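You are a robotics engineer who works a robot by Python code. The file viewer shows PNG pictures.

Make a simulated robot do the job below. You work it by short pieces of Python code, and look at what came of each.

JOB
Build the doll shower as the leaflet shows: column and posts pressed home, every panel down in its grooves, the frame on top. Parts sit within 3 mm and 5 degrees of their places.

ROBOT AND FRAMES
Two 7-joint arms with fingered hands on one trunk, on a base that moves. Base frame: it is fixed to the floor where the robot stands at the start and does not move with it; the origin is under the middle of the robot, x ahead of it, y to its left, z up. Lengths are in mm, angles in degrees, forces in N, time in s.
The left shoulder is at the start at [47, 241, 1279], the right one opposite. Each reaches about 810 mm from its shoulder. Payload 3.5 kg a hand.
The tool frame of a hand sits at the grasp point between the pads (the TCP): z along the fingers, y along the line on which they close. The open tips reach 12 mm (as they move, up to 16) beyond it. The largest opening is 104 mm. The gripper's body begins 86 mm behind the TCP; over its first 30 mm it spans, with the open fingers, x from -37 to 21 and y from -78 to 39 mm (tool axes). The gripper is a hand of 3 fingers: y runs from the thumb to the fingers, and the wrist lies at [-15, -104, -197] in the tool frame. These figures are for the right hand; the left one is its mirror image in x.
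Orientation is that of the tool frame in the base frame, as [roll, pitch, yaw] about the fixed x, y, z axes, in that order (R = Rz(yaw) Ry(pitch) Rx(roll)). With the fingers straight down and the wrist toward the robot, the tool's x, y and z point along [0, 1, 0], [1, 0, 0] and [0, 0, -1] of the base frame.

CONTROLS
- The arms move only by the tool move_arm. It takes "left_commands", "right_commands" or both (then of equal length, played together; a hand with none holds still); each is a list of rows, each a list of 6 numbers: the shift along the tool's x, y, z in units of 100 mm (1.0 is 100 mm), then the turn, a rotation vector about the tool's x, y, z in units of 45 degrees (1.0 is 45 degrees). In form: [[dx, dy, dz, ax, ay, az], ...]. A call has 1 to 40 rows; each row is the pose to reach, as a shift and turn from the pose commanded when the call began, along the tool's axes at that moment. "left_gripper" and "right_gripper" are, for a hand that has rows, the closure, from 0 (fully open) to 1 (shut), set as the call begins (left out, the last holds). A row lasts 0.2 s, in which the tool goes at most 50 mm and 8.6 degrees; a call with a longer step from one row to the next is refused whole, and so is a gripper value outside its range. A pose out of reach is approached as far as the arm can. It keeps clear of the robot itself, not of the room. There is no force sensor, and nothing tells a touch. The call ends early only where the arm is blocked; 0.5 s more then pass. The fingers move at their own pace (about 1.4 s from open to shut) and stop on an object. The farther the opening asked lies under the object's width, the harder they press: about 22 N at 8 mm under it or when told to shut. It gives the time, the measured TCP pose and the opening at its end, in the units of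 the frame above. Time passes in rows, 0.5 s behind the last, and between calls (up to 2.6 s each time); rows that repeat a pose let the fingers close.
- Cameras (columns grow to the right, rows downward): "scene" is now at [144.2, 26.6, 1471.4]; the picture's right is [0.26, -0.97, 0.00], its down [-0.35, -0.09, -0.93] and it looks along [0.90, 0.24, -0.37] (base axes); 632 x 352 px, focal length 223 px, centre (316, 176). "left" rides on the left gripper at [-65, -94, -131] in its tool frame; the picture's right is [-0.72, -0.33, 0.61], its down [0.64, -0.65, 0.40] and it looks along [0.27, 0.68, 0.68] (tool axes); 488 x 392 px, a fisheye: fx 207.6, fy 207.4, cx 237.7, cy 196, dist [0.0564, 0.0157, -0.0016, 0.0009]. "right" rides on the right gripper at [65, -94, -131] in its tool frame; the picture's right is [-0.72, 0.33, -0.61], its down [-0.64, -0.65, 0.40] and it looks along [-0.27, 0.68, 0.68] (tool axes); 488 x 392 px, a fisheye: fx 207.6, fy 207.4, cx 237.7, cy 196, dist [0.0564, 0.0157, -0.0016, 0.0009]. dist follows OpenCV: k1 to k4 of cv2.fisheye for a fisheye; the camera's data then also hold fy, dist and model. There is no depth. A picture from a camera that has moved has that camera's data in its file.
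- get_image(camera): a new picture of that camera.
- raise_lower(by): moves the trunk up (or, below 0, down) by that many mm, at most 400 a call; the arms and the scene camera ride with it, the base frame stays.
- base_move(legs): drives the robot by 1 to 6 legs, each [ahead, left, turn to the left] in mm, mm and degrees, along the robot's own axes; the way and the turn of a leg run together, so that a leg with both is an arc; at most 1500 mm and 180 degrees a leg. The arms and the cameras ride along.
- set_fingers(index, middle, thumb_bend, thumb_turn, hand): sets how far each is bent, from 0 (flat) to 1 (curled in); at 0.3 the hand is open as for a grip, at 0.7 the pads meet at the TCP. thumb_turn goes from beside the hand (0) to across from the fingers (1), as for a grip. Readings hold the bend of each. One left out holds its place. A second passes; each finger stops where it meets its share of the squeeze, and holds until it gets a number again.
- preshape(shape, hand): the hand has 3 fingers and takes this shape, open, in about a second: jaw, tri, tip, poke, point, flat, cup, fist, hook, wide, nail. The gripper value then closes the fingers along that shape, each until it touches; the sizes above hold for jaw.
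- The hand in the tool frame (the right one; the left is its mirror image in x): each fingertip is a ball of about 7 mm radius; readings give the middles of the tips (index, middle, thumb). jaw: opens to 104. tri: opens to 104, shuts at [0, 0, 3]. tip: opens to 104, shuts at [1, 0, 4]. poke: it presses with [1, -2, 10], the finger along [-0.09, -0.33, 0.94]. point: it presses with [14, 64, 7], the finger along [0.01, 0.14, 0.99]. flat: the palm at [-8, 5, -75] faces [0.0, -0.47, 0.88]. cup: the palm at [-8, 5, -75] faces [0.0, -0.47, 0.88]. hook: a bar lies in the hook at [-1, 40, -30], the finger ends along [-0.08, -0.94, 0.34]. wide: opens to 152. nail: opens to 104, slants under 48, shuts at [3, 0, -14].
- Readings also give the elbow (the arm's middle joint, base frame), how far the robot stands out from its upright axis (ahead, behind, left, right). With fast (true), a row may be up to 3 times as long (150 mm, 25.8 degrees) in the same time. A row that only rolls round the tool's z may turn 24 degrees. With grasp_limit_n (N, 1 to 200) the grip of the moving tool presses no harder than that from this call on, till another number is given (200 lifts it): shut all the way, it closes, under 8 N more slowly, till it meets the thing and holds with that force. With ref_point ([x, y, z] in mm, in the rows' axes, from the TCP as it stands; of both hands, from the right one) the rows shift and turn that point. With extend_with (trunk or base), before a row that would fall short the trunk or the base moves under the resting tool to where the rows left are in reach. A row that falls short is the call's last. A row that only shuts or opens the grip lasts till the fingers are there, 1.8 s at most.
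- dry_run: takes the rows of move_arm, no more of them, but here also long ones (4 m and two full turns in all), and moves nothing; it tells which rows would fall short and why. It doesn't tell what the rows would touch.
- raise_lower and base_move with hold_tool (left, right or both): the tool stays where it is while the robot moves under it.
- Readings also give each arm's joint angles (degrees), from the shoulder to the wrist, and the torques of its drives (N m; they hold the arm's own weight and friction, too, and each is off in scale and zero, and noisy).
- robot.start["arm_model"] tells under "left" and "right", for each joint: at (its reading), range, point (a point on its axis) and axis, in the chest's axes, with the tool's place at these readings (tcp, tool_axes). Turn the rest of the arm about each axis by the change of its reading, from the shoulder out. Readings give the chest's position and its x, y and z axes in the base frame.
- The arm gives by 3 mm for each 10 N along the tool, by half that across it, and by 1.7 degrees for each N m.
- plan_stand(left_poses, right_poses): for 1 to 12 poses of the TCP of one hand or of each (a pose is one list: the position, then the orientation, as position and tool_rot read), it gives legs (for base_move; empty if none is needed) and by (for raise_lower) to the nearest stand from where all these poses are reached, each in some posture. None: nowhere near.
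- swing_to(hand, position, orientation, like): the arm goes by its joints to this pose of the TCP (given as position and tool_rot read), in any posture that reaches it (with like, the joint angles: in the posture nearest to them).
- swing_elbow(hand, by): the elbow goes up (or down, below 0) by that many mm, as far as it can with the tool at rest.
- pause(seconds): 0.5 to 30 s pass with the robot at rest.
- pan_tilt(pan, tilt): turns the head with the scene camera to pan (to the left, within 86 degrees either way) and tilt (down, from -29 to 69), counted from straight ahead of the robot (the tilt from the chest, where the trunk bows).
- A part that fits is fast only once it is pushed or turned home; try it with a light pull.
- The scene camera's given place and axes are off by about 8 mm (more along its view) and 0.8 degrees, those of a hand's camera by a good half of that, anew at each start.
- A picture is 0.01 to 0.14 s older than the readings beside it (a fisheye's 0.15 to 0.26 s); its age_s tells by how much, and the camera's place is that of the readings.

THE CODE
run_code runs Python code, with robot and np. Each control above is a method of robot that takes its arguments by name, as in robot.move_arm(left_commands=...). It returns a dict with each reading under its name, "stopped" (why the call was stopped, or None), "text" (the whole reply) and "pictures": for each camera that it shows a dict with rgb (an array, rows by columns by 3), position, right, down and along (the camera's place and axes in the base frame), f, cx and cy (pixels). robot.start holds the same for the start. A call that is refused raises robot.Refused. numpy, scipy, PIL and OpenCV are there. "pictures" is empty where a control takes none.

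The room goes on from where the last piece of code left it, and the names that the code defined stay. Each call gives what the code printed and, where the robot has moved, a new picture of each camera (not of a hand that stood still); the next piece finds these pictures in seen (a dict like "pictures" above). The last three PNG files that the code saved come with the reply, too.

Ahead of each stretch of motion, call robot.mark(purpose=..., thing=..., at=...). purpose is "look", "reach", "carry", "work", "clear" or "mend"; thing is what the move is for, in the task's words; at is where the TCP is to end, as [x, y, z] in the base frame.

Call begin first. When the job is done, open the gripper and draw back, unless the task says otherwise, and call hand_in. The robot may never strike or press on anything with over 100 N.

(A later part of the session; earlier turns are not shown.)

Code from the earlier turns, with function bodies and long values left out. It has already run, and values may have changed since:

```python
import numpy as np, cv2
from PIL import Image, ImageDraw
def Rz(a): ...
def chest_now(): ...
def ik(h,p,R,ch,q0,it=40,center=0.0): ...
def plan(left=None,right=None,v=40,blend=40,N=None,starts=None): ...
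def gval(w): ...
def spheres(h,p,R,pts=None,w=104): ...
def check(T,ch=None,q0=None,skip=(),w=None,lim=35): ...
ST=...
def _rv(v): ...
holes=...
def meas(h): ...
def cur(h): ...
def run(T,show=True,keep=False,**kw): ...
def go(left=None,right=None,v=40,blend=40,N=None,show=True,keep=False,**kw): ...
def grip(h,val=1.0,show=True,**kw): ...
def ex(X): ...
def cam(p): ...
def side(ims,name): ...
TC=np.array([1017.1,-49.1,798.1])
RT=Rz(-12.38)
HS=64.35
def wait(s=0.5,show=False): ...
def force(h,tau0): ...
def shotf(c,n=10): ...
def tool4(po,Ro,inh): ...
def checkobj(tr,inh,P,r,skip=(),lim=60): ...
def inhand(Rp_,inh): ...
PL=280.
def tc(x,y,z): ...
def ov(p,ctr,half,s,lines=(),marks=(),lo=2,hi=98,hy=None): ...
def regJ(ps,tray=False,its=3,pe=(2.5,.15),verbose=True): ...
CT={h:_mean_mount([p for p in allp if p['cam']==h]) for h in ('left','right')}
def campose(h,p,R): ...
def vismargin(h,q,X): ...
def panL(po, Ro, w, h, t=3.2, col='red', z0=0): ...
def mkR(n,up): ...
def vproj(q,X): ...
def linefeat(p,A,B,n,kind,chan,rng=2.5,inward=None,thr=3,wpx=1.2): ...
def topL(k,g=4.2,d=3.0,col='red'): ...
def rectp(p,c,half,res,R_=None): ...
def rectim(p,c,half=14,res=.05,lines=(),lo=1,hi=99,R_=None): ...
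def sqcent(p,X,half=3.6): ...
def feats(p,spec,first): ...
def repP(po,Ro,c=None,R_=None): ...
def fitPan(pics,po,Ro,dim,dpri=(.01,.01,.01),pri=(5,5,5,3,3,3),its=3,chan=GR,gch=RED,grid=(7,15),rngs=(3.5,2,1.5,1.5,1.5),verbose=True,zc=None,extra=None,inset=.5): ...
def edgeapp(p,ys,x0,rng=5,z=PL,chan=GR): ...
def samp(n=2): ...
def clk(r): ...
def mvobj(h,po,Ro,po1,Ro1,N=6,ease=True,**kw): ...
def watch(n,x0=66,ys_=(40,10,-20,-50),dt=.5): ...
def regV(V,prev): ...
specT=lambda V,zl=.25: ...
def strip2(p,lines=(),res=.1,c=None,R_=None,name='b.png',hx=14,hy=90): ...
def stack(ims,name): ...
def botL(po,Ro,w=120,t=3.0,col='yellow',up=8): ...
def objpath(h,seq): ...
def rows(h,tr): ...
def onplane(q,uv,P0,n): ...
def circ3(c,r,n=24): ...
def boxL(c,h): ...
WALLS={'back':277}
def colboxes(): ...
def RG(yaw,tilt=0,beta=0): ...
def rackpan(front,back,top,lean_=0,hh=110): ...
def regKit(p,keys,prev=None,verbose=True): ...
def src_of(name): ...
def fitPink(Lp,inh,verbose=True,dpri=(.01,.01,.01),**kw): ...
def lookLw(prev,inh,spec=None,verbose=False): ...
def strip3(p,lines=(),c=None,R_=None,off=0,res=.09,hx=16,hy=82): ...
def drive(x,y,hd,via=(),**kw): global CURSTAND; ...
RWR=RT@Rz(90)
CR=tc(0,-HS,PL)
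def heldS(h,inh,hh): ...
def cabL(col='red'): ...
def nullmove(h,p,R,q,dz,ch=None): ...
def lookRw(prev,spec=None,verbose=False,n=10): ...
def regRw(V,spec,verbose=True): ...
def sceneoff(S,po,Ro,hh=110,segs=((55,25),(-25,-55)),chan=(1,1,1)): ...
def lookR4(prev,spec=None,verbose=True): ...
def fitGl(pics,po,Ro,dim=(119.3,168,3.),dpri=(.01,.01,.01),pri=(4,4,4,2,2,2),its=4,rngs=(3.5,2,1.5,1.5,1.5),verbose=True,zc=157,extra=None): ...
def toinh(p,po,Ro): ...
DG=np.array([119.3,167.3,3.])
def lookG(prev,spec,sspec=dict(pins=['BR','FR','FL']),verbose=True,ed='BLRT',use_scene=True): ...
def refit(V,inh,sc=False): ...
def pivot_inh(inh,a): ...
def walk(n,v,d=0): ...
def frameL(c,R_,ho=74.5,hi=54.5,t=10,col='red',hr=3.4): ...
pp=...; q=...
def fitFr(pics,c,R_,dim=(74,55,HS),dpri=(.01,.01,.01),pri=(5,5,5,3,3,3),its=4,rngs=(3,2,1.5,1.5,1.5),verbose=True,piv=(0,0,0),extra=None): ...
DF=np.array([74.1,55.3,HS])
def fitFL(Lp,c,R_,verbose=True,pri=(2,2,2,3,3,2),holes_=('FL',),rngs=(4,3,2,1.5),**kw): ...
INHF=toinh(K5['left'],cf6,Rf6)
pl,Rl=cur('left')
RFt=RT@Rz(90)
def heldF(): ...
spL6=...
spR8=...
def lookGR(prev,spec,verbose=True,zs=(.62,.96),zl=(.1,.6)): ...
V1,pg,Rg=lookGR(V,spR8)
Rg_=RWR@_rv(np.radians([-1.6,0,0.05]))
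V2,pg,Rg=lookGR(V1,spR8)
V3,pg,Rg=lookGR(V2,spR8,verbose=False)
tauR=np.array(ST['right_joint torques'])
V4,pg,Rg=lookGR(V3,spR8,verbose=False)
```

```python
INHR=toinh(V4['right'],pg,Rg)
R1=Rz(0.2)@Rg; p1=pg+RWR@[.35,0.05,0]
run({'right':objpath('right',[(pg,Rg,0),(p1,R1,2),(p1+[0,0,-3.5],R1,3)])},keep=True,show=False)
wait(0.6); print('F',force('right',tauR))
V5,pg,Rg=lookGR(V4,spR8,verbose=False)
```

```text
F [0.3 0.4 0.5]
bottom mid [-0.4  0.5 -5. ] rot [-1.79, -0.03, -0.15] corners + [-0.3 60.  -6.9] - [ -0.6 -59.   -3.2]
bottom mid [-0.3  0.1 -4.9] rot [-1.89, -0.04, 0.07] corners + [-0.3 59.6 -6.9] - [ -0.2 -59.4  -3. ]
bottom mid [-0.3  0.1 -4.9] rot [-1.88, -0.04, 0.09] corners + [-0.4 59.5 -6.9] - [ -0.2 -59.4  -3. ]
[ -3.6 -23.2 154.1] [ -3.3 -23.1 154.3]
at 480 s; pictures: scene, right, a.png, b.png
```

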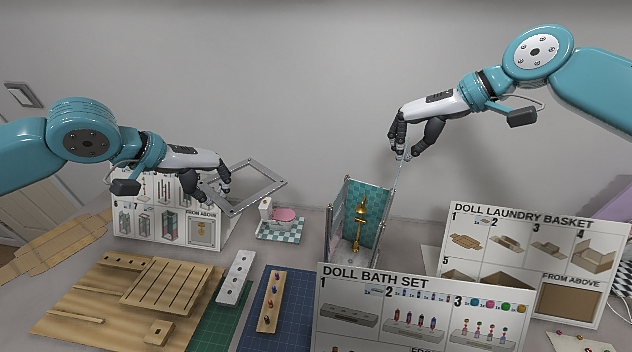

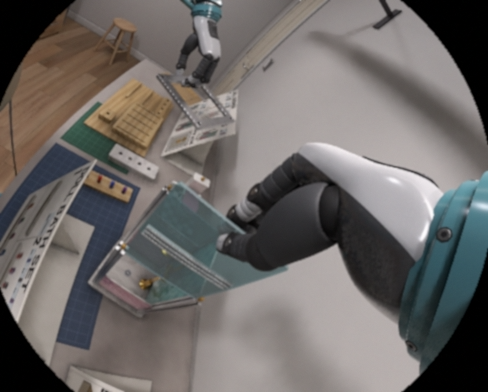

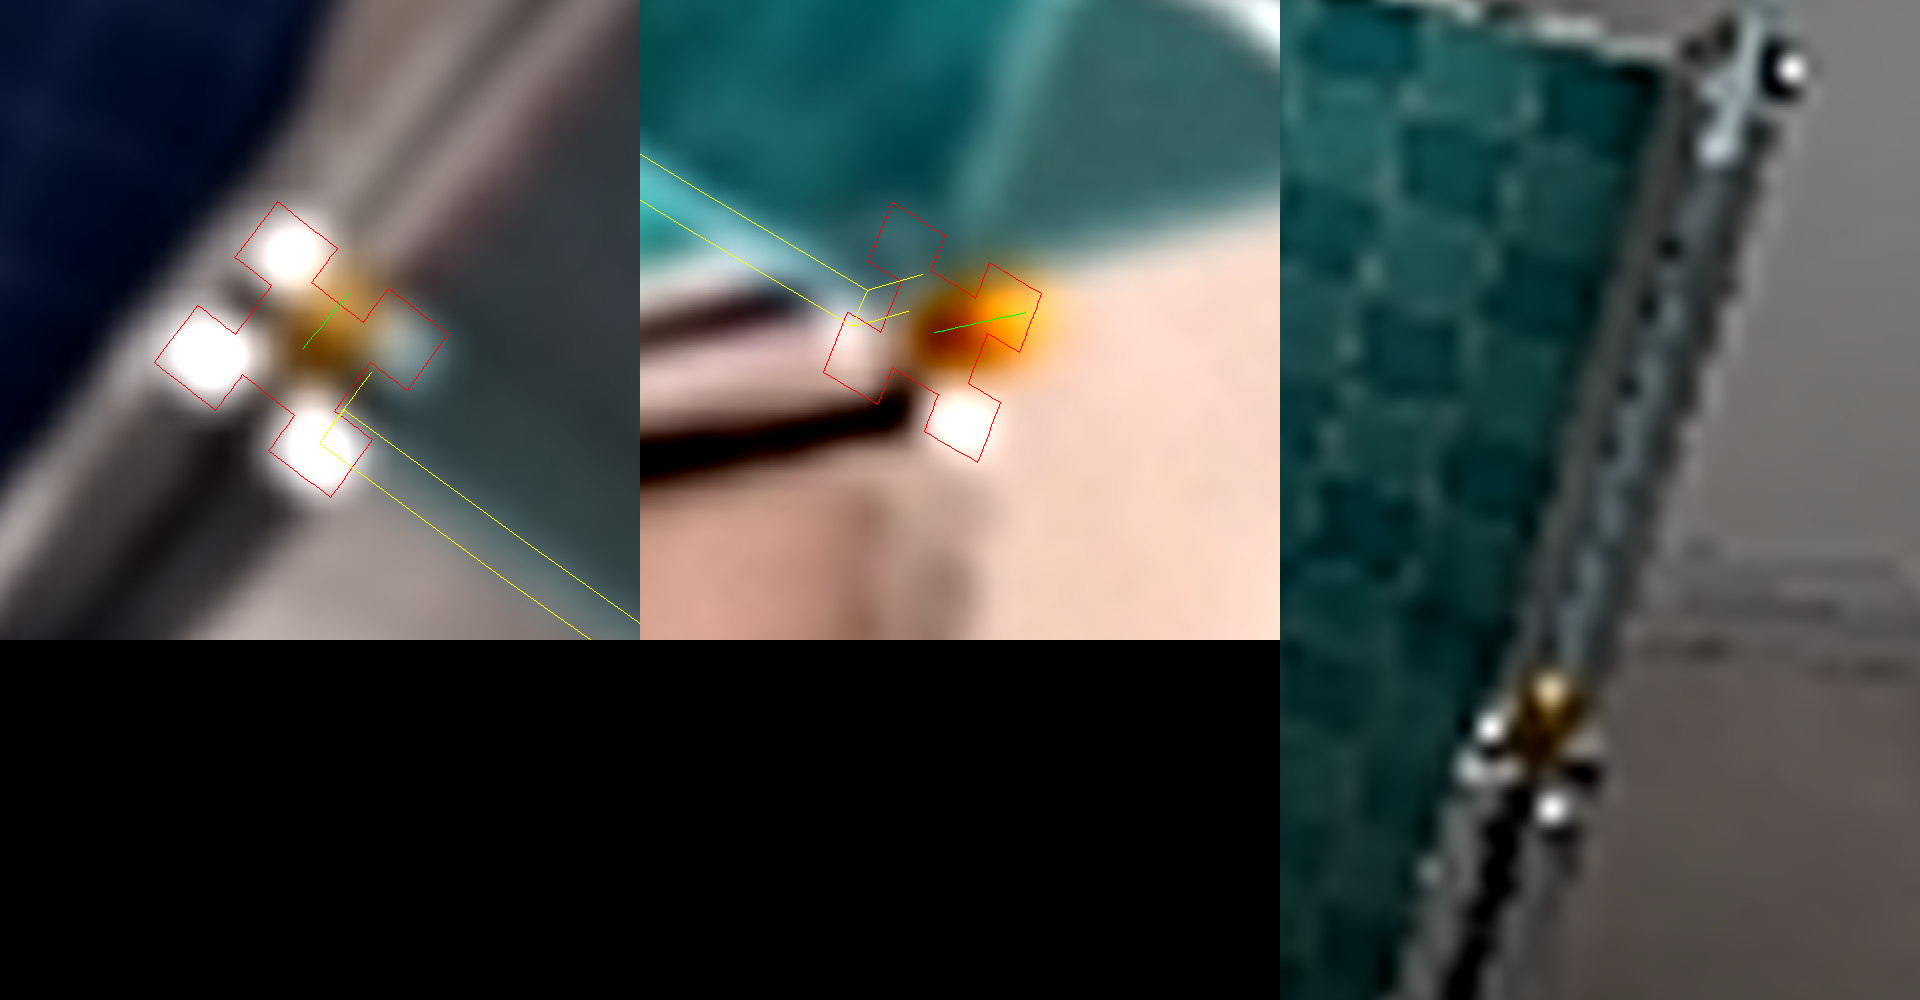

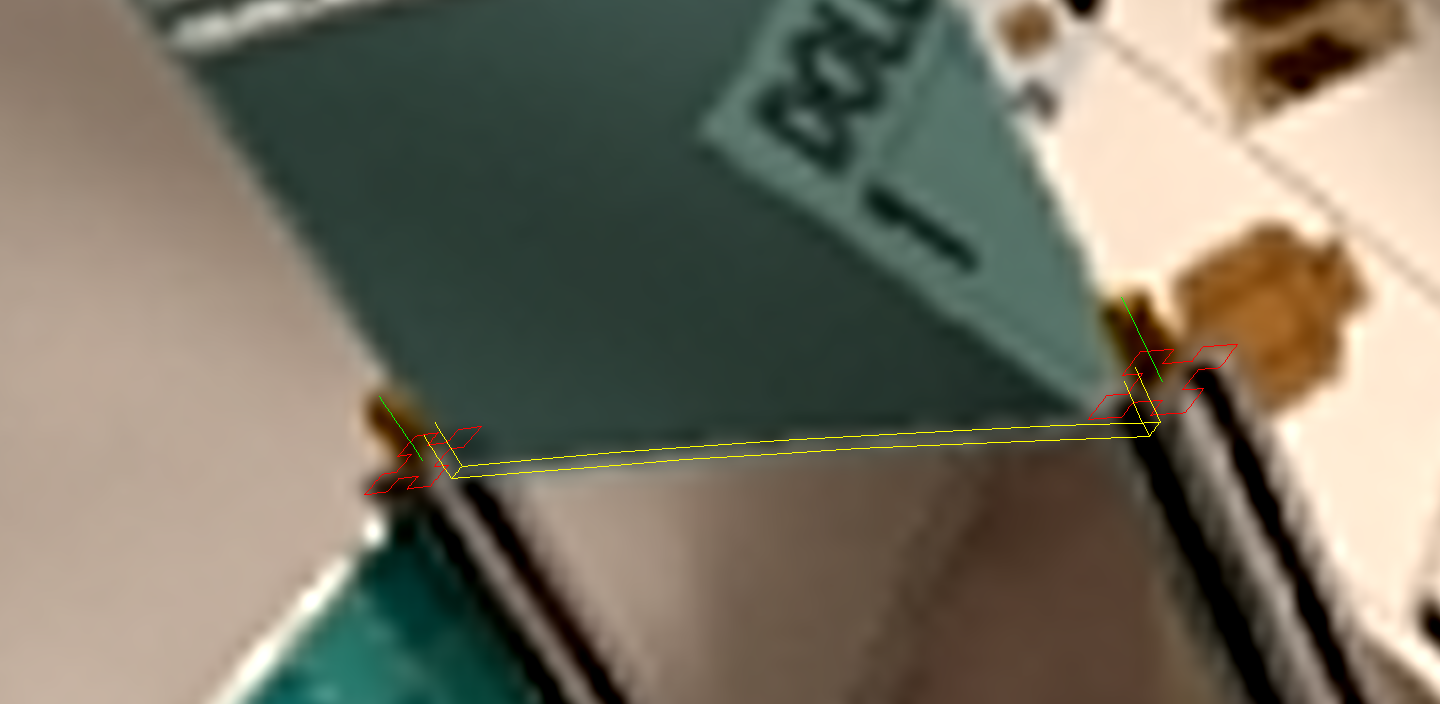

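```python
INHR=toinh(V5['right'],pg,Rg)
c0=CR+RWR@[-0.1,0,0]
seq=[(pg,Rg,0),(c0+[0,0,-13],RWR@_rv(np.radians([-.9,0,0])),3),(c0+[0,0,-31],RWR,3),(c0+[0,0,-151],RWR,8),(c0+[0,0,-162],RWR,2)]
T={'right':objpath('right',seq)}; _=check(T,w={'right':3},lim=30,skip=('wright',))
robot.mark(purpose='work',thing='glass panel (right side)',at=[round(float(a)) for a in T['right'][-1][0]-[0,0,8]])
run(T,keep=True); wait(0.5); tauR=np.array(ST['right_joint torques'])
V6={c:shotf(c,8) for c in ('right','left','scene')}
for c in V6: V6[c]['E']=V5[c]['E'].copy()
spR9={'pins':['FR','BR'],'gro':[('FR',(0,-1),20,250,14),('BR',(0,-1),20,265,14)],'edges':{'R':(-55,55)}}
spL7=dict(spL6); spL7['pins']=['BL']
for it in range(2): regJ([(V6['right'],spR9),(V6['left'],spL7)],verbose=it==1)
pa,Ra=inhand(V6['right'],INHR); pg,Rg,_=fitGl([(V6['right'],dict(edges='BT'))],pa,Ra,dim=DG,pri=(.5,.7,.5,1,1,.4),rngs=(2,1.5,1.5,1.5)); repP(pg,Rg,CR,RWR)
side([ov(V6['right'],(200,243),100,5,panL(pg,Rg,*DG,col='yellow')+cabL()+panL(tc(0,-HS,0),RWR,119.3,110,col='cyan')),ov(V6['left'],tc(0,-20,200),70,7)],'a.png')
```

```text
right rows 16 ikerr 0.0 limit margin (49, 6) q [81.0, 31.0, -82.0, 75.0, 109.0, -54.0, -42.0] elbow [ 767.2 -402.  1265.4] {}
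    right meas-cmd [-0.1  1.1 -0.9] [-0.3, -0.26, 0.03]
t 483.2 base [458.0, -23.9, -0.5] chest [480.7, -27.6, 1320.1] trunk [-412.0, 342.0]
  left [884.9, 268.0, 1149.8] [176.4, -0.1, 57.7] w 13.6 q [56.0, 80.6, -45.3, 125.1, 82.1, -59.7, 11.7] el [569.1, 507.0, 1289.5]
  right [1003.8, -103.9, 1074.1] [172.8, -1.5, 165.5] w 0.0 q [81.2, 31.2, -82.0, 74.6, 109.1, -54.0, -42.6] el [766.2, -403.1, 1264.8]
right E [-2.3, 1.97, 1.61, 0.13, 0.24, -0.05] pts [[-0.5, 0.0], [-0.1, 0.0]] lines [(11, 0.0), (14, -0.4), (22, 0.3)]
left E [-0.34, -0.31, -0.7, 0.03, -0.01, -0.05] pts [[0.1, 0.1], [0.2, -0.2]] lines [(14, -0.0), (14, -0.3), (13, 0.1), (11, 0.1), (6, 0.3), (8, -0.1), (22, -0.1)]
rB20:-0.0(0.2) 
x [-0.05, -0.0, -0.02, -0.0, 0.62, 0.0, 0.0, 0.0, 0.0] sd [0.5, 0.7, 0.5, 0.89, 0.23, 0.35, 0.01, 0.01, 0.01]
bottom mid [  -1.3   -0.7 -161.9] rot [-0.06, 0.62, -0.07] corners + [  -1.2   58.8 -161.9] - [  -1.4  -60.2 -161.8]
at 484 s; pictures: scene, right, a.png
```

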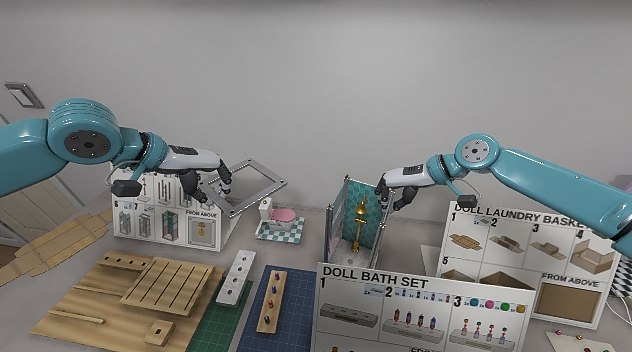

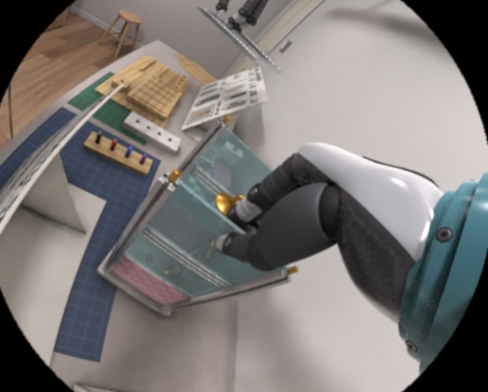

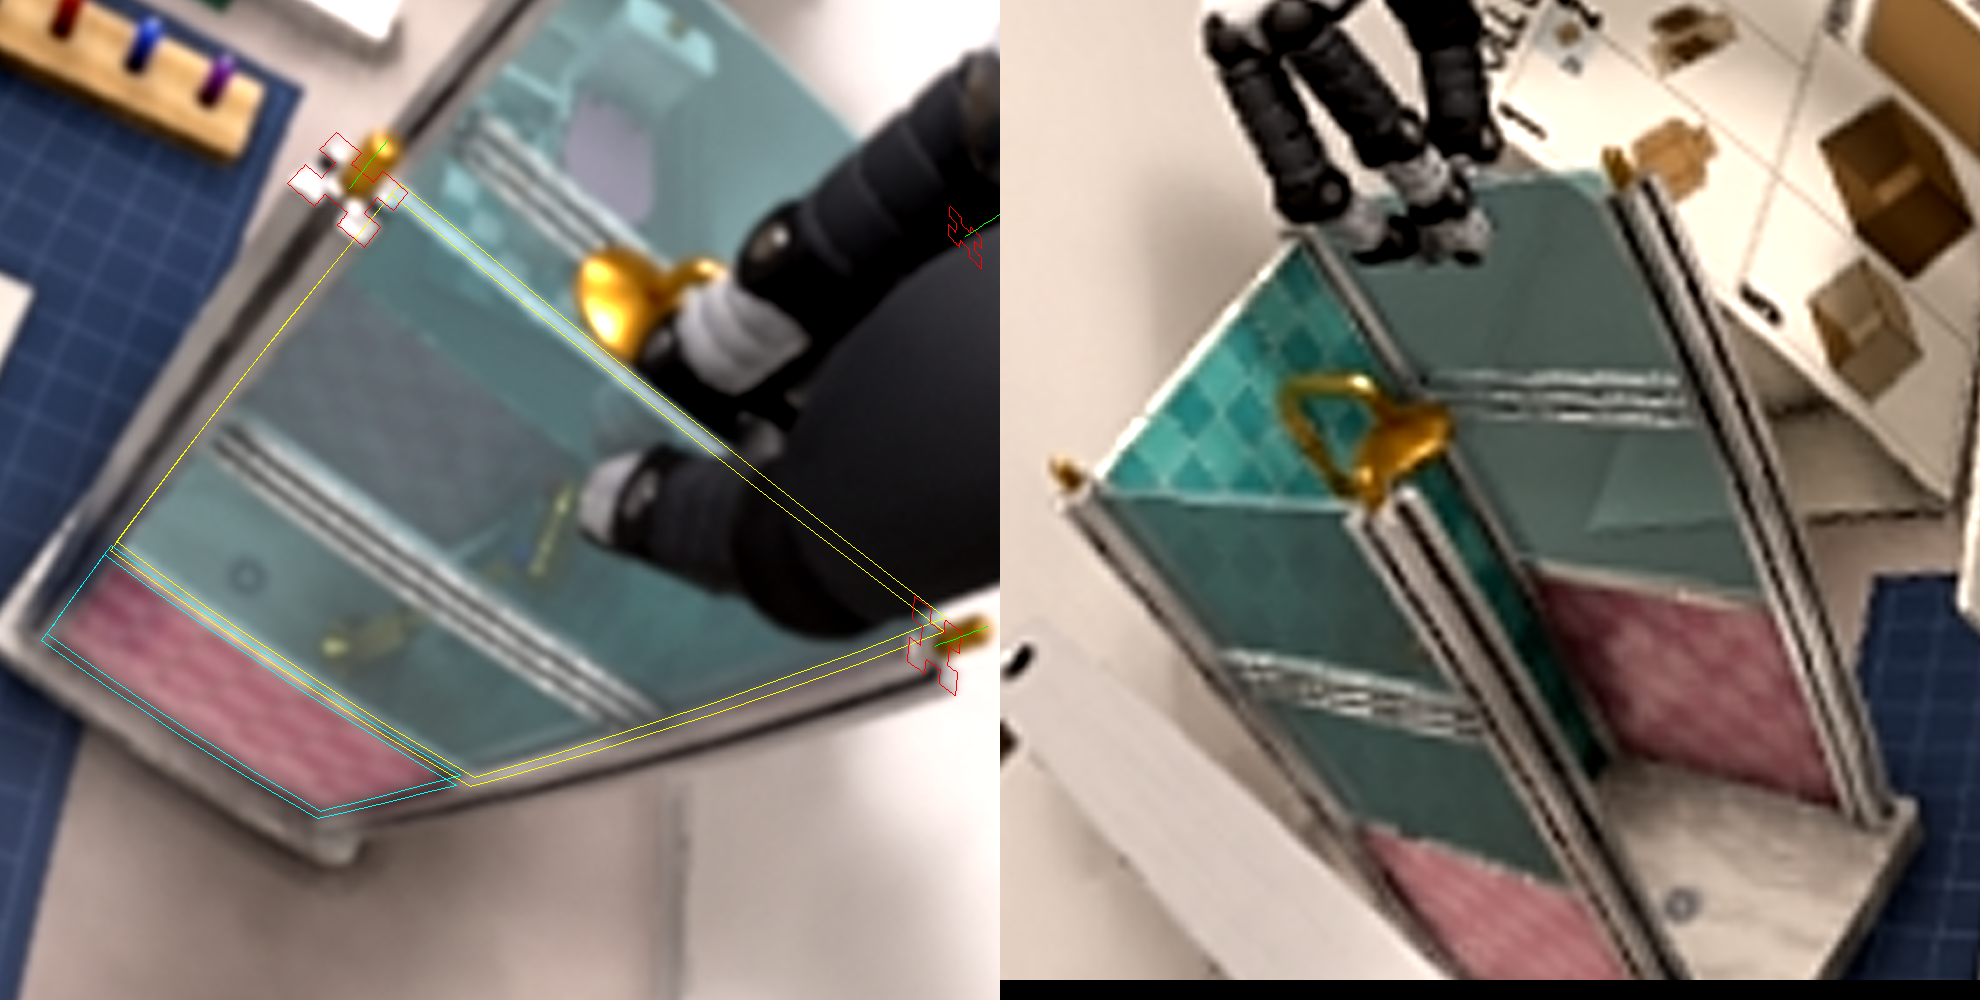

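```python
m0=meas('right'); p,R=cur('right')
go(right=[(p+[0,0,-10.3],R)],N=4,keep=True,show=False)
wait(0.5); print('dz',meas('right')[0]-m0[0],'F',force('right',tauR))
V7={c:shotf(c,8) for c in ('right','left','scene')}
for c in V7: V7[c]['E']=V6[c]['E'].copy()
for it in range(2): regJ([(V7['right'],spR9),(V7['left'],spL7)],verbose=False)
pa,Ra=inhand(V7['right'],INHR); repP(pa,Ra,CR,RWR)
side([ov(V7['right'],(200,243),100,5),ov(V7['left'],tc(0,-20,200),70,7)],'a.png')
```

```text
dz [ 0.  -0.6 -8.5] F [ 1.4  0.  -4.3]
bottom mid [   1.1   -1.5 -169.7] rot [-0.15, -0.09, 0.07] corners + [   1.    58.  -169.9] - [   1.1  -61.  -169.5]
at 485 s; pictures: scene, right, a.png
```

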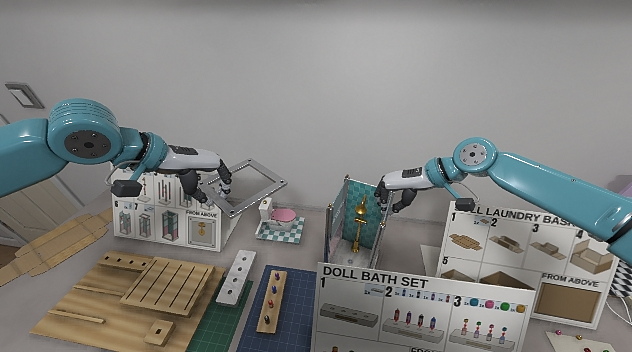

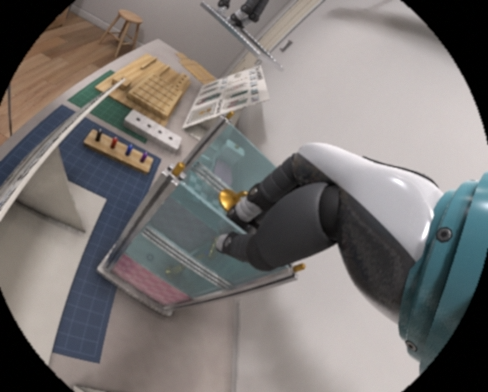

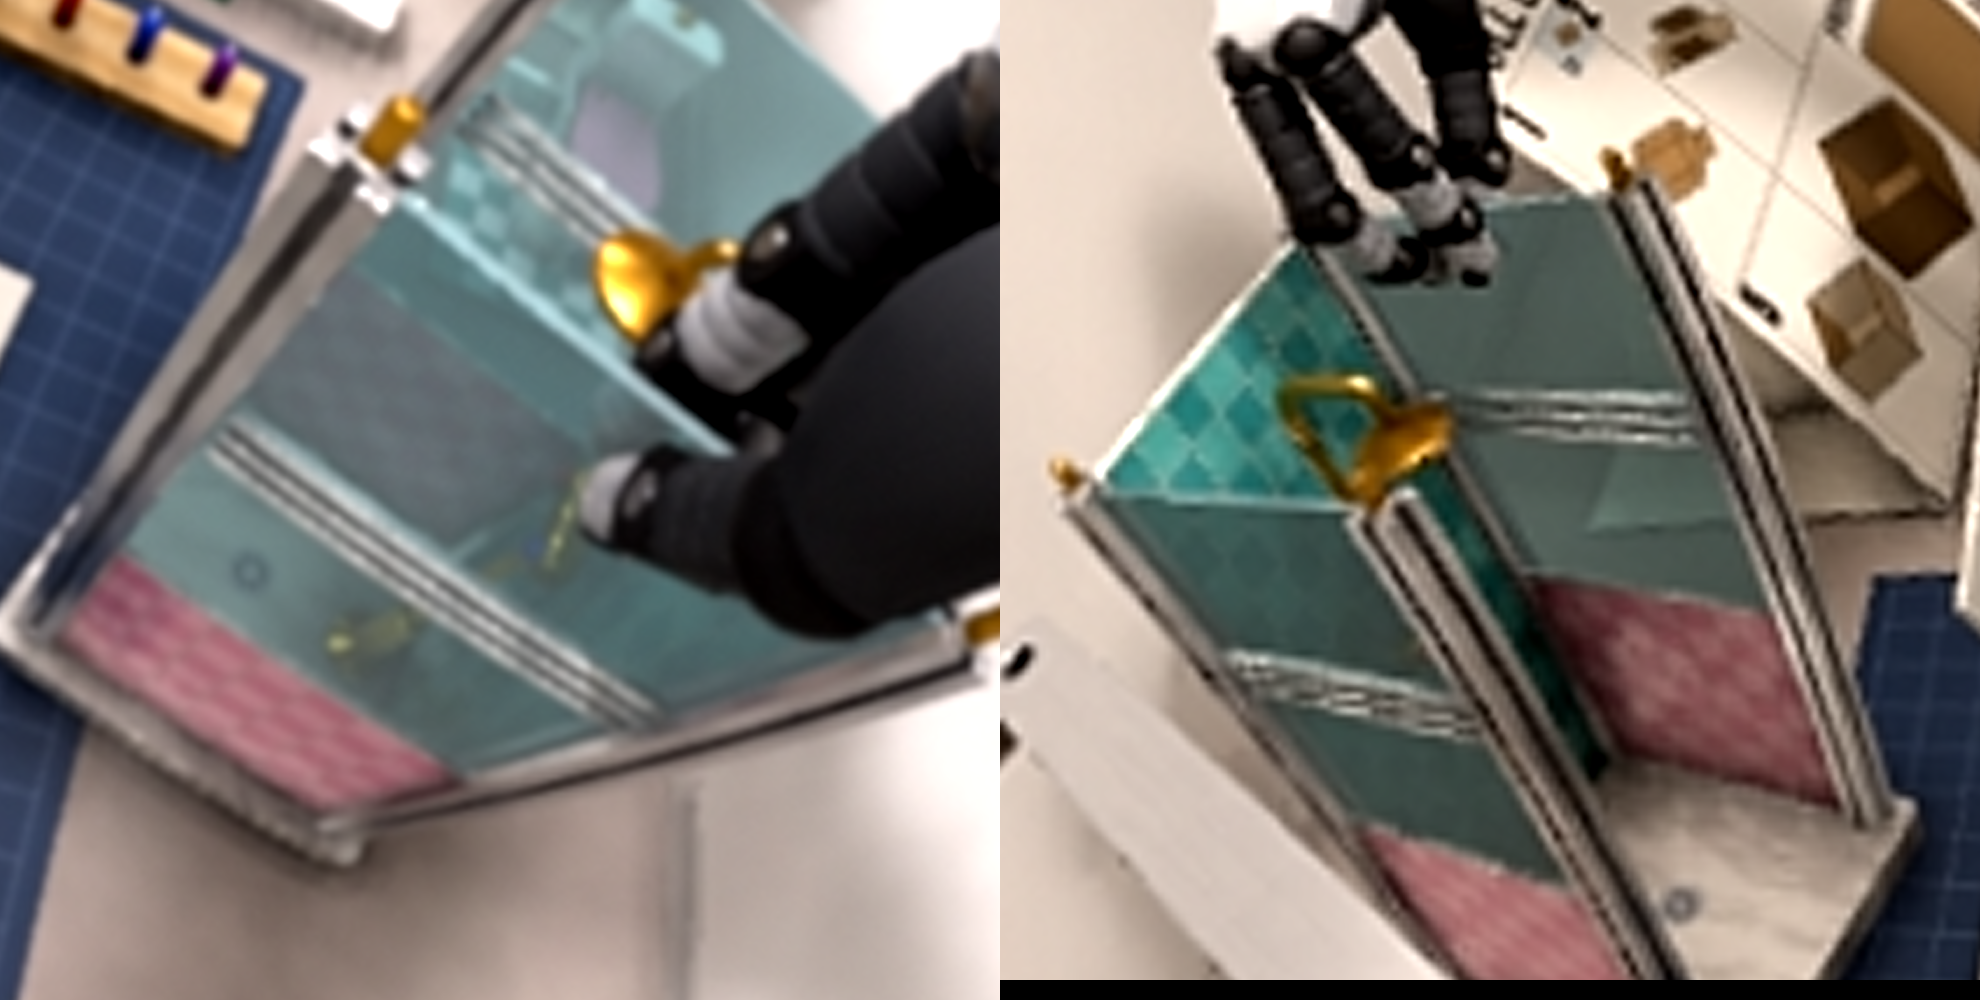

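```python
WALLS['right']=277; colboxes()
p,R=cur('right'); ch=chest_now()
TG={k:holes[k]+[0,0,PL+12] for k in ('FR','BR','FL','BL')}
for dy in (0,15,30):
  for pos in ((0,-135,335),(40,-135,335),(40,-170,320),(70,-140,340)):
    Rr=Rz(dy)@R; pp=tc(*pos); q=campose('right',pp,Rr); qq,e,pts=ik('right',pp,Rr,ch,np.array(ST['right_joint angles']))
    print(dy,pos,'cam',np.round(RT.T@(q['position']-TC)),{k:round(vismargin('right',q,X)) for k,X in TG.items()},np.round(qq),round(e,1))
RFt=RT@Rz(90); pp,Rl=tool4(tc(0,0,305),RFt,INHF); q=campose('left',pp,Rl); print({k:round(vismargin('left',q,X)) for k,X in TG.items()},np.round(RT.T@(q['position']-TC)))
```

```text
Traceback (most recent call last):
  File "code355", line 7, in <module>
    Rr=Rz(dy)@R; pp=tc(*pos); q=campose('right',pp,Rr); qq,e,pts=ik('right',pp,Rr,ch,np.array(ST['right_joint angles']))
                                ~~~~~~~^^^^^^^^^^^^^^^
  File "code232", line 3, in campose
    A=R@CT[h][1].T; c=p-A@CT[h][0]; q=dict(cam(La if h=='left' else Ra)); q.update(position=c,right=A[:,0],down=A[:,1],along=A[:,2]); return q
                                           ~~~^^^^^^^^^^^^^^^^^^^^^^^^^
AttributeError: 'numpy.ndarray' object has no attribute 'get'
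at 485 s; pictures: none, as the robot has not moved
```

```python
_CP={h:dict(cam(V7[h])) for h in ('left','right')}
def campose(h,p,R):
    A=R@CT[h][1].T; c=p-A@CT[h][0]; q=dict(_CP[h]); q.update(position=c,right=A[:,0],down=A[:,1],along=A[:,2]); return q
for dy in (0,15,30):
  for pos in ((0,-135,335),(40,-135,335),(40,-170,320),(70,-140,340)):
    Rr=Rz(dy)@R; pp=tc(*pos); q=campose('right',pp,Rr); qq,e,pts=ik('right',pp,Rr,ch,np.array(ST['right_joint angles']))
    print(dy,pos,'cam',np.round(RT.T@(q['position']-TC)),{k:round(vismargin('right',q,X)) for k,X in TG.items()},np.round(qq),round(e,1))
RFt=RT@Rz(90); pp,Rl=tool4(tc(0,0,305),RFt,INHF); q=campose('left',pp,Rl); print({k:round(vismargin('left',q,X)) for k,X in TG.items()},np.round(RT.T@(q['position']-TC)))
```

```text
0 (0, -135, 335) cam [ -61. -244.  453.] {'FR': 53, 'BR': -39, 'FL': 55, 'BL': -18} [ 85.  43. -78.  82. 114. -62. -43.] 0.0
0 (40, -135, 335) cam [ -21. -244.  453.] {'FR': 88, 'BR': -14, 'FL': 79, 'BL': 3} [ 86.  37. -77.  67. 116. -67. -51.] 0.0
0 (40, -170, 320) cam [ -21. -279.  438.] {'FR': 87, 'BR': -15, 'FL': 81, 'BL': 10} [ 84.  41. -77.  69. 117. -67. -55.] 0.0
0 (70, -140, 340) cam [   9. -249.  458.] {'FR': 112, 'BR': 5, 'FL': 97, 'BL': 21} [ 87.  31. -76.  54. 118. -71. -58.] 0.1
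15 (0, -135, 335) cam [ -30. -256.  453.] {'FR': 36, 'BR': -22, 'FL': 24, 'BL': -49} [ 85.  36. -76.  70. 120. -75. -62.] 0.0
15 (40, -135, 335) cam [  10. -256.  453.] {'FR': 68, 'BR': -24, 'FL': 47, 'BL': -27} [ 87.  28. -76.  51. 121. -81. -70.] 0.0
15 (40, -170, 320) cam [  10. -291.  438.] {'FR': 62, 'BR': -36, 'FL': 46, 'BL': -24} [ 85.  33. -75.  53. 121. -81. -73.] 0.1
15 (70, -140, 340) cam [  40. -261.  458.] {'FR': 88, 'BR': -7, 'FL': 63, 'BL': -10} [ 90.  18. -75.  27. 121. -89. -81.] 0.1
30 (0, -135, 335) cam [   2. -259.  453.] {'FR': 18, 'BR': -3, 'FL': -6, 'BL': -28} [ 86.  28. -76.  55. 123. -89. -78.] 0.0
30 (40, -135, 335) cam [  42. -259.  453.] {'FR': 47, 'BR': -34, 'FL': 15, 'BL': -51} [ 90.  14. -76.  22. 121. -98. -93.] 0.1
30 (40, -170, 320) cam [  42. -294.  438.] {'FR': 36, 'BR': -41, 'FL': 11, 'BL': -55} [ 88.  21. -76.  30. 121. -98. -93.] 0.2
30 (70, -140, 340) cam [  72. -264.  458.] {'FR': 64, 'BR': -17, 'FL': 30, 'BL': -40} [  93.    6.  -77.    4.  120. -101. -102.] 19.5
{'FR': 59, 'BR': 51, 'FL': 2, 'BL': -42} [-169.  -60.  430.]
at 485 s; pictures: none, as the robot has not moved
```

```python
Rr=Rz(-10)@R; pp=tc(55,-155,338); q=campose('right',pp,Rr); print({k:round(vismargin('right',q,X)) for k,X in TG.items()})
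L7=V7['left']
def fitFL2(Lp,c,R_,verbose=True,**kw): return fitFr([(Lp,dict(edges=['oL','oF',('oR',(-.88,-.3)),'iL','iF',('iR',(-.88,-.3))],**kw))],c,R_,dim=DF,pri=(1,1,1,2,2,2),rngs=(2,2,1.5,1.5),piv=(0,64.7,-4),verbose=verbose)[:2]
wR=[(p+[0,0,55],R),(tc(25,-125,338),Rz(-5)@R),(pp,Rr)]
pl,Rl=cur('left')
wL=[tool4(tc(-25,120,345),Rz(-8)@RFt,INHF),tool4(tc(0,0,322),RFt,INHF)]
T=plan(left=wL,right=wR,v=26,blend=50)
_=check(T,w={'right':16,'left':16},lim=40,skip=('wright',))
checkobj(T['left'],INHF,[(x,y,-8) for y in (-74,-64,0,64,74) for x in (-74,-64,0,64,74)],0)
m=1e9
for (a,Ra_),(b_,Rb_) in zip(T['left'],T['right']):
    S_=spheres('right',b_,Rb_,None,16); P_=np.array([a+Ra_@(INHF[0]+INHF[1]@[x,y,0]) for x in np.linspace(-74,74,9) for y in np.linspace(-74,74,9)])
    m=min(m,min(np.linalg.norm(P_-s[0],axis=1).min()-s[1] for s in S_))
print('frame-right hand',m,[np.round(RT.T@(x[0]-TC)).tolist() for x in T['right']])
```

```text
{'FR': 112, 'BR': 7, 'FL': 95, 'BL': 35}
left rows 15 ikerr 0.0 limit margin (19, 4) q [72.0, 17.0, -68.0, 106.0, 38.0, -91.0, 60.0] elbow [ 784.   276.7 1223.7] {'pFL': (26, 'finger', 11)}
right rows 15 ikerr 0.0 limit margin (51, 5) q [86.0, 41.0, -79.0, 72.0, 113.0, -61.0, -42.0] elbow [ 743.7 -445.7 1296.4] {'pBR': (35, 'finger', 0), 'wback': (39, 'finger', 0), 'colhead': (26, 'finger', 0), 'colarm': (34, 'finger', 0)}
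arm-arm 130
object {'pBL': (20, 14), 'pBR': (20, 14), 'pFR': (20, 14), 'pFL': (20, 14), 'wback': (37, 14), 'wleft': (37, 14), 'wright': (37, 14), 'coltube': (57, 14), 'colarm': (49, 14)}
frame-right hand 58.409698431872044 [[0.0, -62.0, 269.0], [0.0, -62.0, 277.0], [0.0, -62.0, 290.0], [0.0, -62.0, 303.0], [2.0, -66.0, 314.0], [4.0, -72.0, 322.0], [8.0, -82.0, 327.0], [13.0, -94.0, 330.0], [18.0, -106.0, 333.0], [23.0, -117.0, 335.0], [30.0, -128.0, 337.0], [39.0, -138.0, 338.0], [47.0, -147.0, 338.0], [53.0, -153.0, 338.0], [55.0, -155.0, 338.0]]
at 485 s; pictures: none, as the robot has not moved
```

```python
robot.mark(purpose='clear',thing='glass panel (right side)',at=[round(float(a)) for a in pp])
grip('right',gval(16),show=False)
robot.mark(purpose='carry',thing='top frame',at=[round(float(a)) for a in wL[-1][0]])
run(T); wait(0.8)
U={c:shotf(c,10) for c in ('right','left','scene')}
for c in U: U[c]['E']=V7[c]['E'].copy()
U['scene']['E']=V5['scene']['E'].copy()
cf,Rf=inhand(U['left'],INHF); FLs=frameL(cf,Rf,DF[0],DF[1],8,col='yellow',hr=3.6)
side([ov(U['left'],(270,230),120,4.5,FLs+cabL()),ov(U['right'],tc(0,0,300),90,5,FLs+cabL())],'a.png')
ov(U['scene'],tc(0,0,290),60,10,FLs+cabL()).save('b.png')
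```

```text
left meas-cmd [-0.8  0.2  0.9] [-0.1, -0.05, -0.08]
    right meas-cmd [ 0.8  0.3 -1. ] [-0.08, -0.11, 0.12]
t 490.5 base [458.0, -23.9, -0.5] chest [479.7, -26.5, 1319.7] trunk [-412.0, 342.0]
  left [953.8, -26.9, 1121.5] [176.5, 0.0, 74.3] w 13.6 q [70.7, 16.9, -65.6, 106.2, 36.5, -92.1, 58.1] el [780.9, 276.5, 1218.1]
  right [1035.1, -208.3, 1135.1] [172.6, -1.7, 155.6] w 17.6 q [87.0, 41.0, -79.4, 71.3, 113.2, -60.7, -42.4] el [744.9, -445.2, 1295.2]
at 491 s; pictures: scene, right, left, a.png, b.png
```

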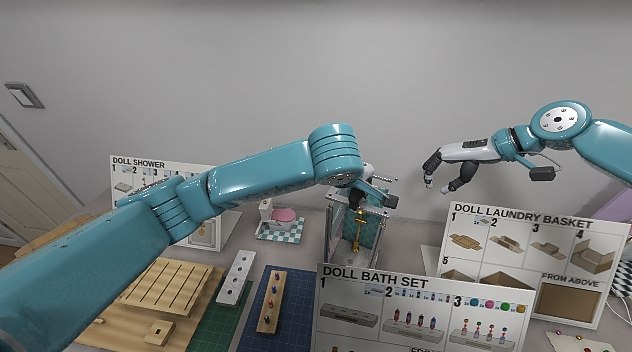

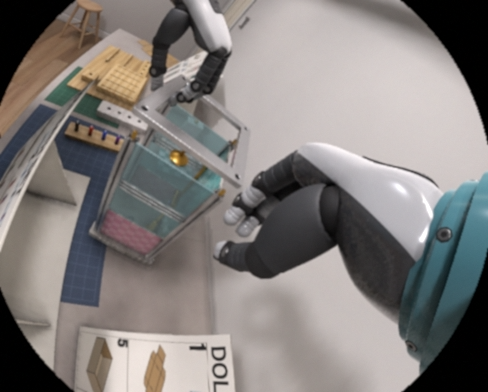

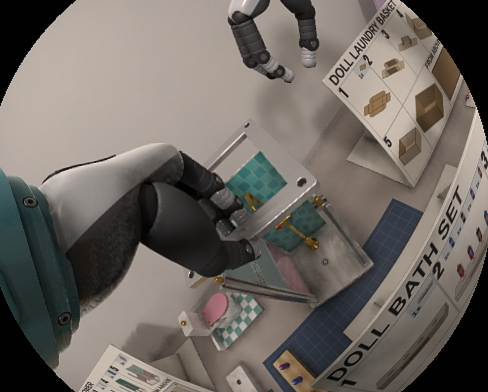

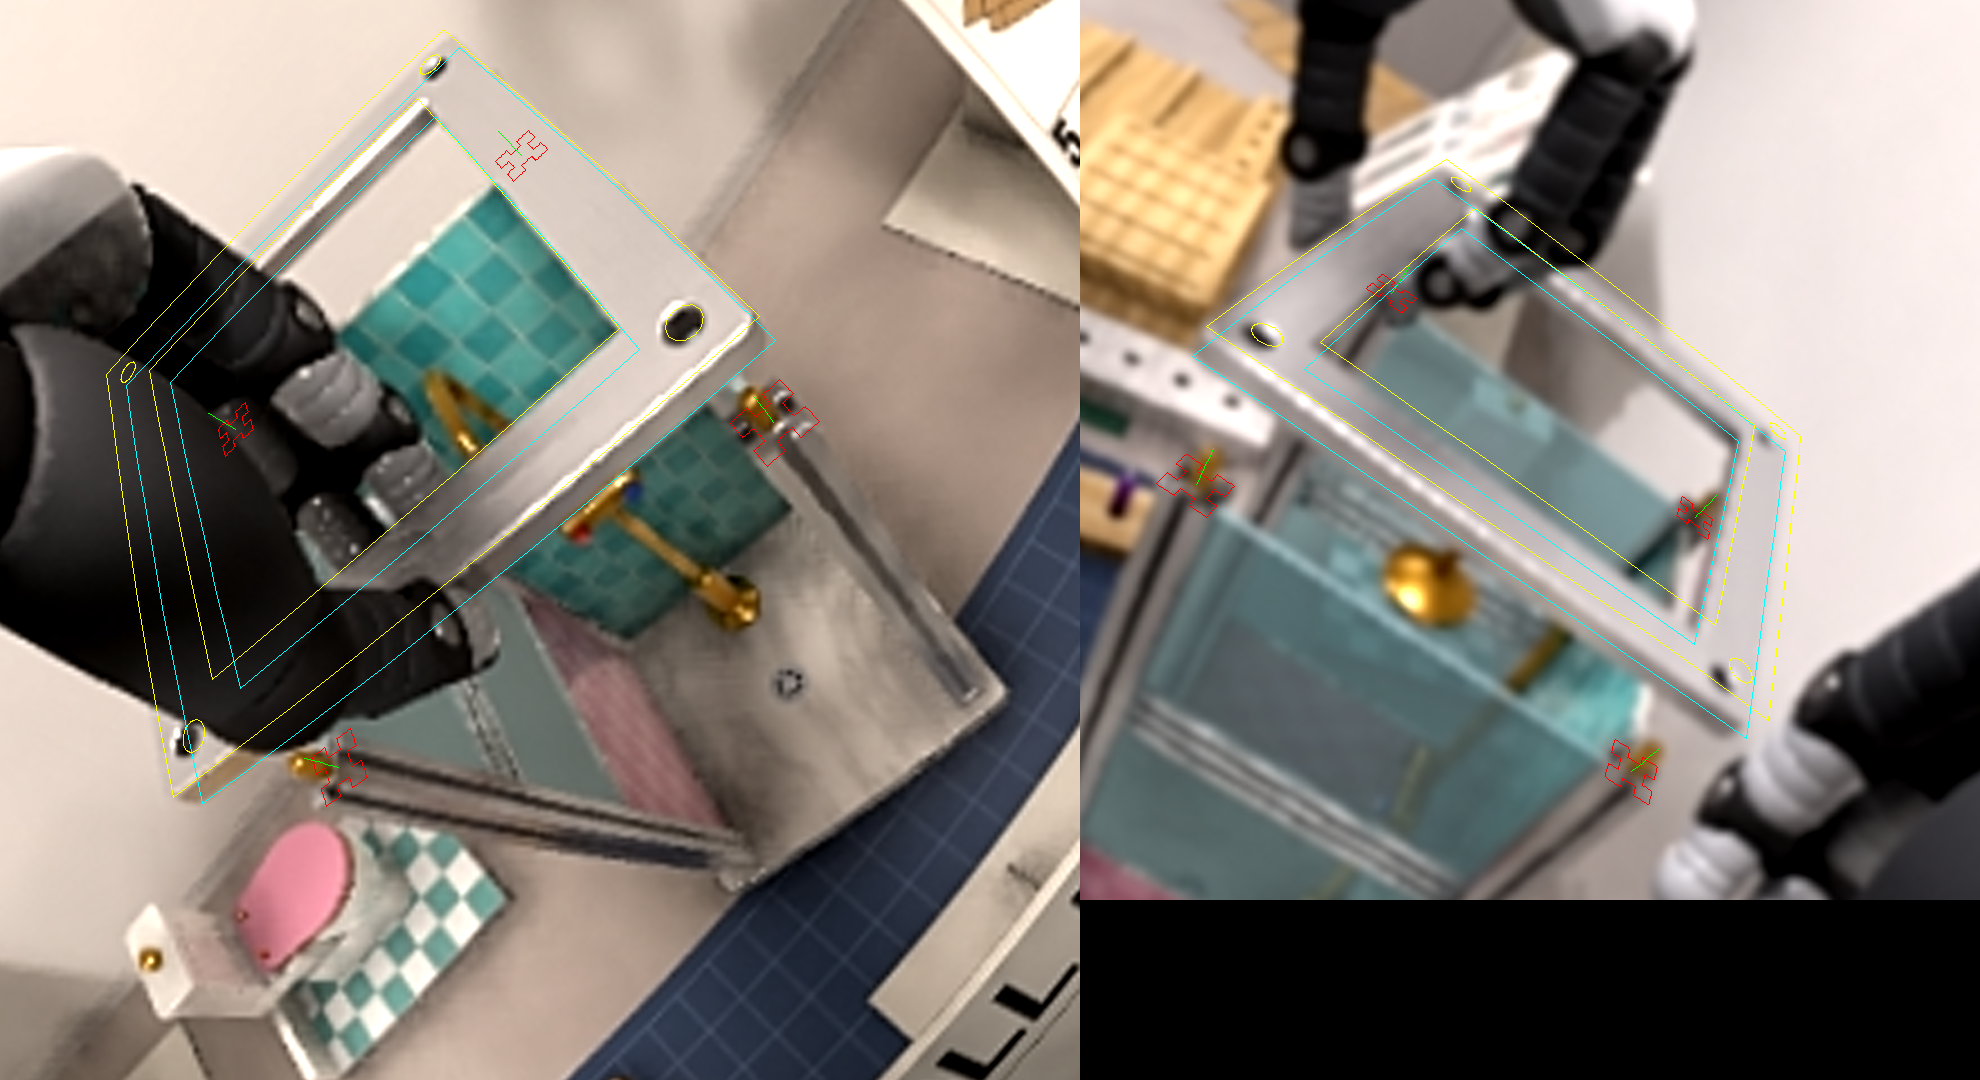

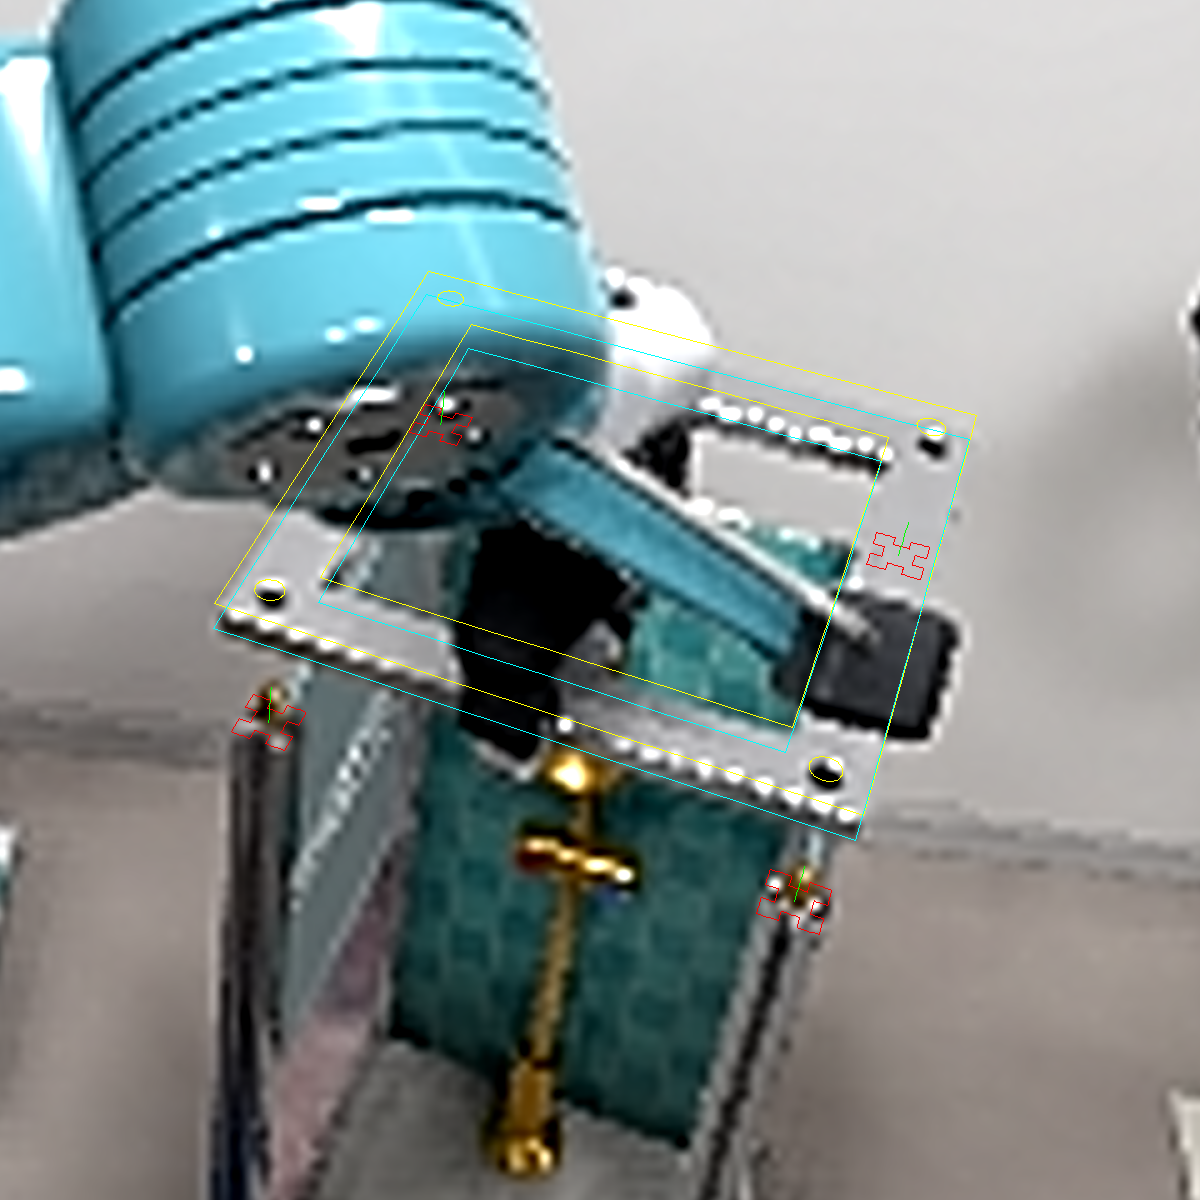

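```python
spRf={'pins':['FR','BR'],'gro':[('FR',(0,-1),20,265,14),('BR',(0,-1),20,265,14)],'edges':{'R':(-55,55)}}
spLf={'pins':['FR'],'holes':['D'],'sh':.6,'gro':[('FR',(-1,0),20,265,14),('FL',(-1,0),20,270,14),('FL',(0,-1),20,265,14)],'edges':{'F':(-50,50)}}
spSf=dict(pins=['FL','FR'],gro=[('FR',(-1,0),190,270,8)])
for it in range(2): regJ([(U['right'],spRf),(U['left'],spLf),(U['scene'],spSf)],verbose=it==1)
cf,Rf=inhand(U['left'],INHF)
# frame axes: x = tray y, y = -tray x  -> tray corner names
FT={'FR':(-1,1),'FL':(1,1),'BR':(-1,-1),'BL':(1,-1)}
def fh(c,R_,k,z=0): return c+R_@[FT[k][0]*HS,FT[k][1]*HS,z]
views=[('left','FR'),('left','BR'),('left','FL'),('right','FR'),('right','BR'),('right','BL'),('scene','FL'),('scene','FR'),('scene','BR')]
IMS={}
for cn,k in views: IMS[cn,k]=ov(U[cn],fh(cf,Rf,k),10,30,lo=0,hi=100)
rows_=[]
for i in range(3):
    im=Image.new('RGB',(1800,600))
    for j in range(3): im.paste(IMS[views[3*i+j]],(600*j,0))
    rows_.append(im)
stack(rows_,'a.png')
print({k:v.info['o'] for k,v in IMS.items()})
```

```text
right E [-0.67, 1.61, 2.05, 0.21, 0.28, 0.15] pts [[-0.7, 0.3], [0.0, 0.6]] lines [(14, 0.5), (14, -0.6), (11, 0.4)]
left E [1.96, 0.36, 1.1, 0.27, -0.08, -0.05] pts [[0.0, 0.3], [0.4, 0.0]] lines [(13, -0.2), (14, -0.0), (14, 0.3), (22, -0.1)]
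scene E [-0.12, 0.64, -0.26, -0.03, -0.0, -0.0] pts [[-0.1, 0.1], [-0.1, -0.0]] lines [(8, -0.1)]
{('left', 'FR'): (292, 171, 30), ('left', 'BR'): (235, 114, 30), ('left', 'FL'): (183, 263, 30), ('right', 'FR'): (134, 101, 30), ('right', 'BR'): (229, 167, 30), ('right', 'BL'): (237, 119, 30), ('scene', 'FL'): (320, 184, 30), ('scene', 'FR'): (375, 202, 30), ('scene', 'BR'): (386, 168, 30)}
at 491 s; pictures: a.png
```

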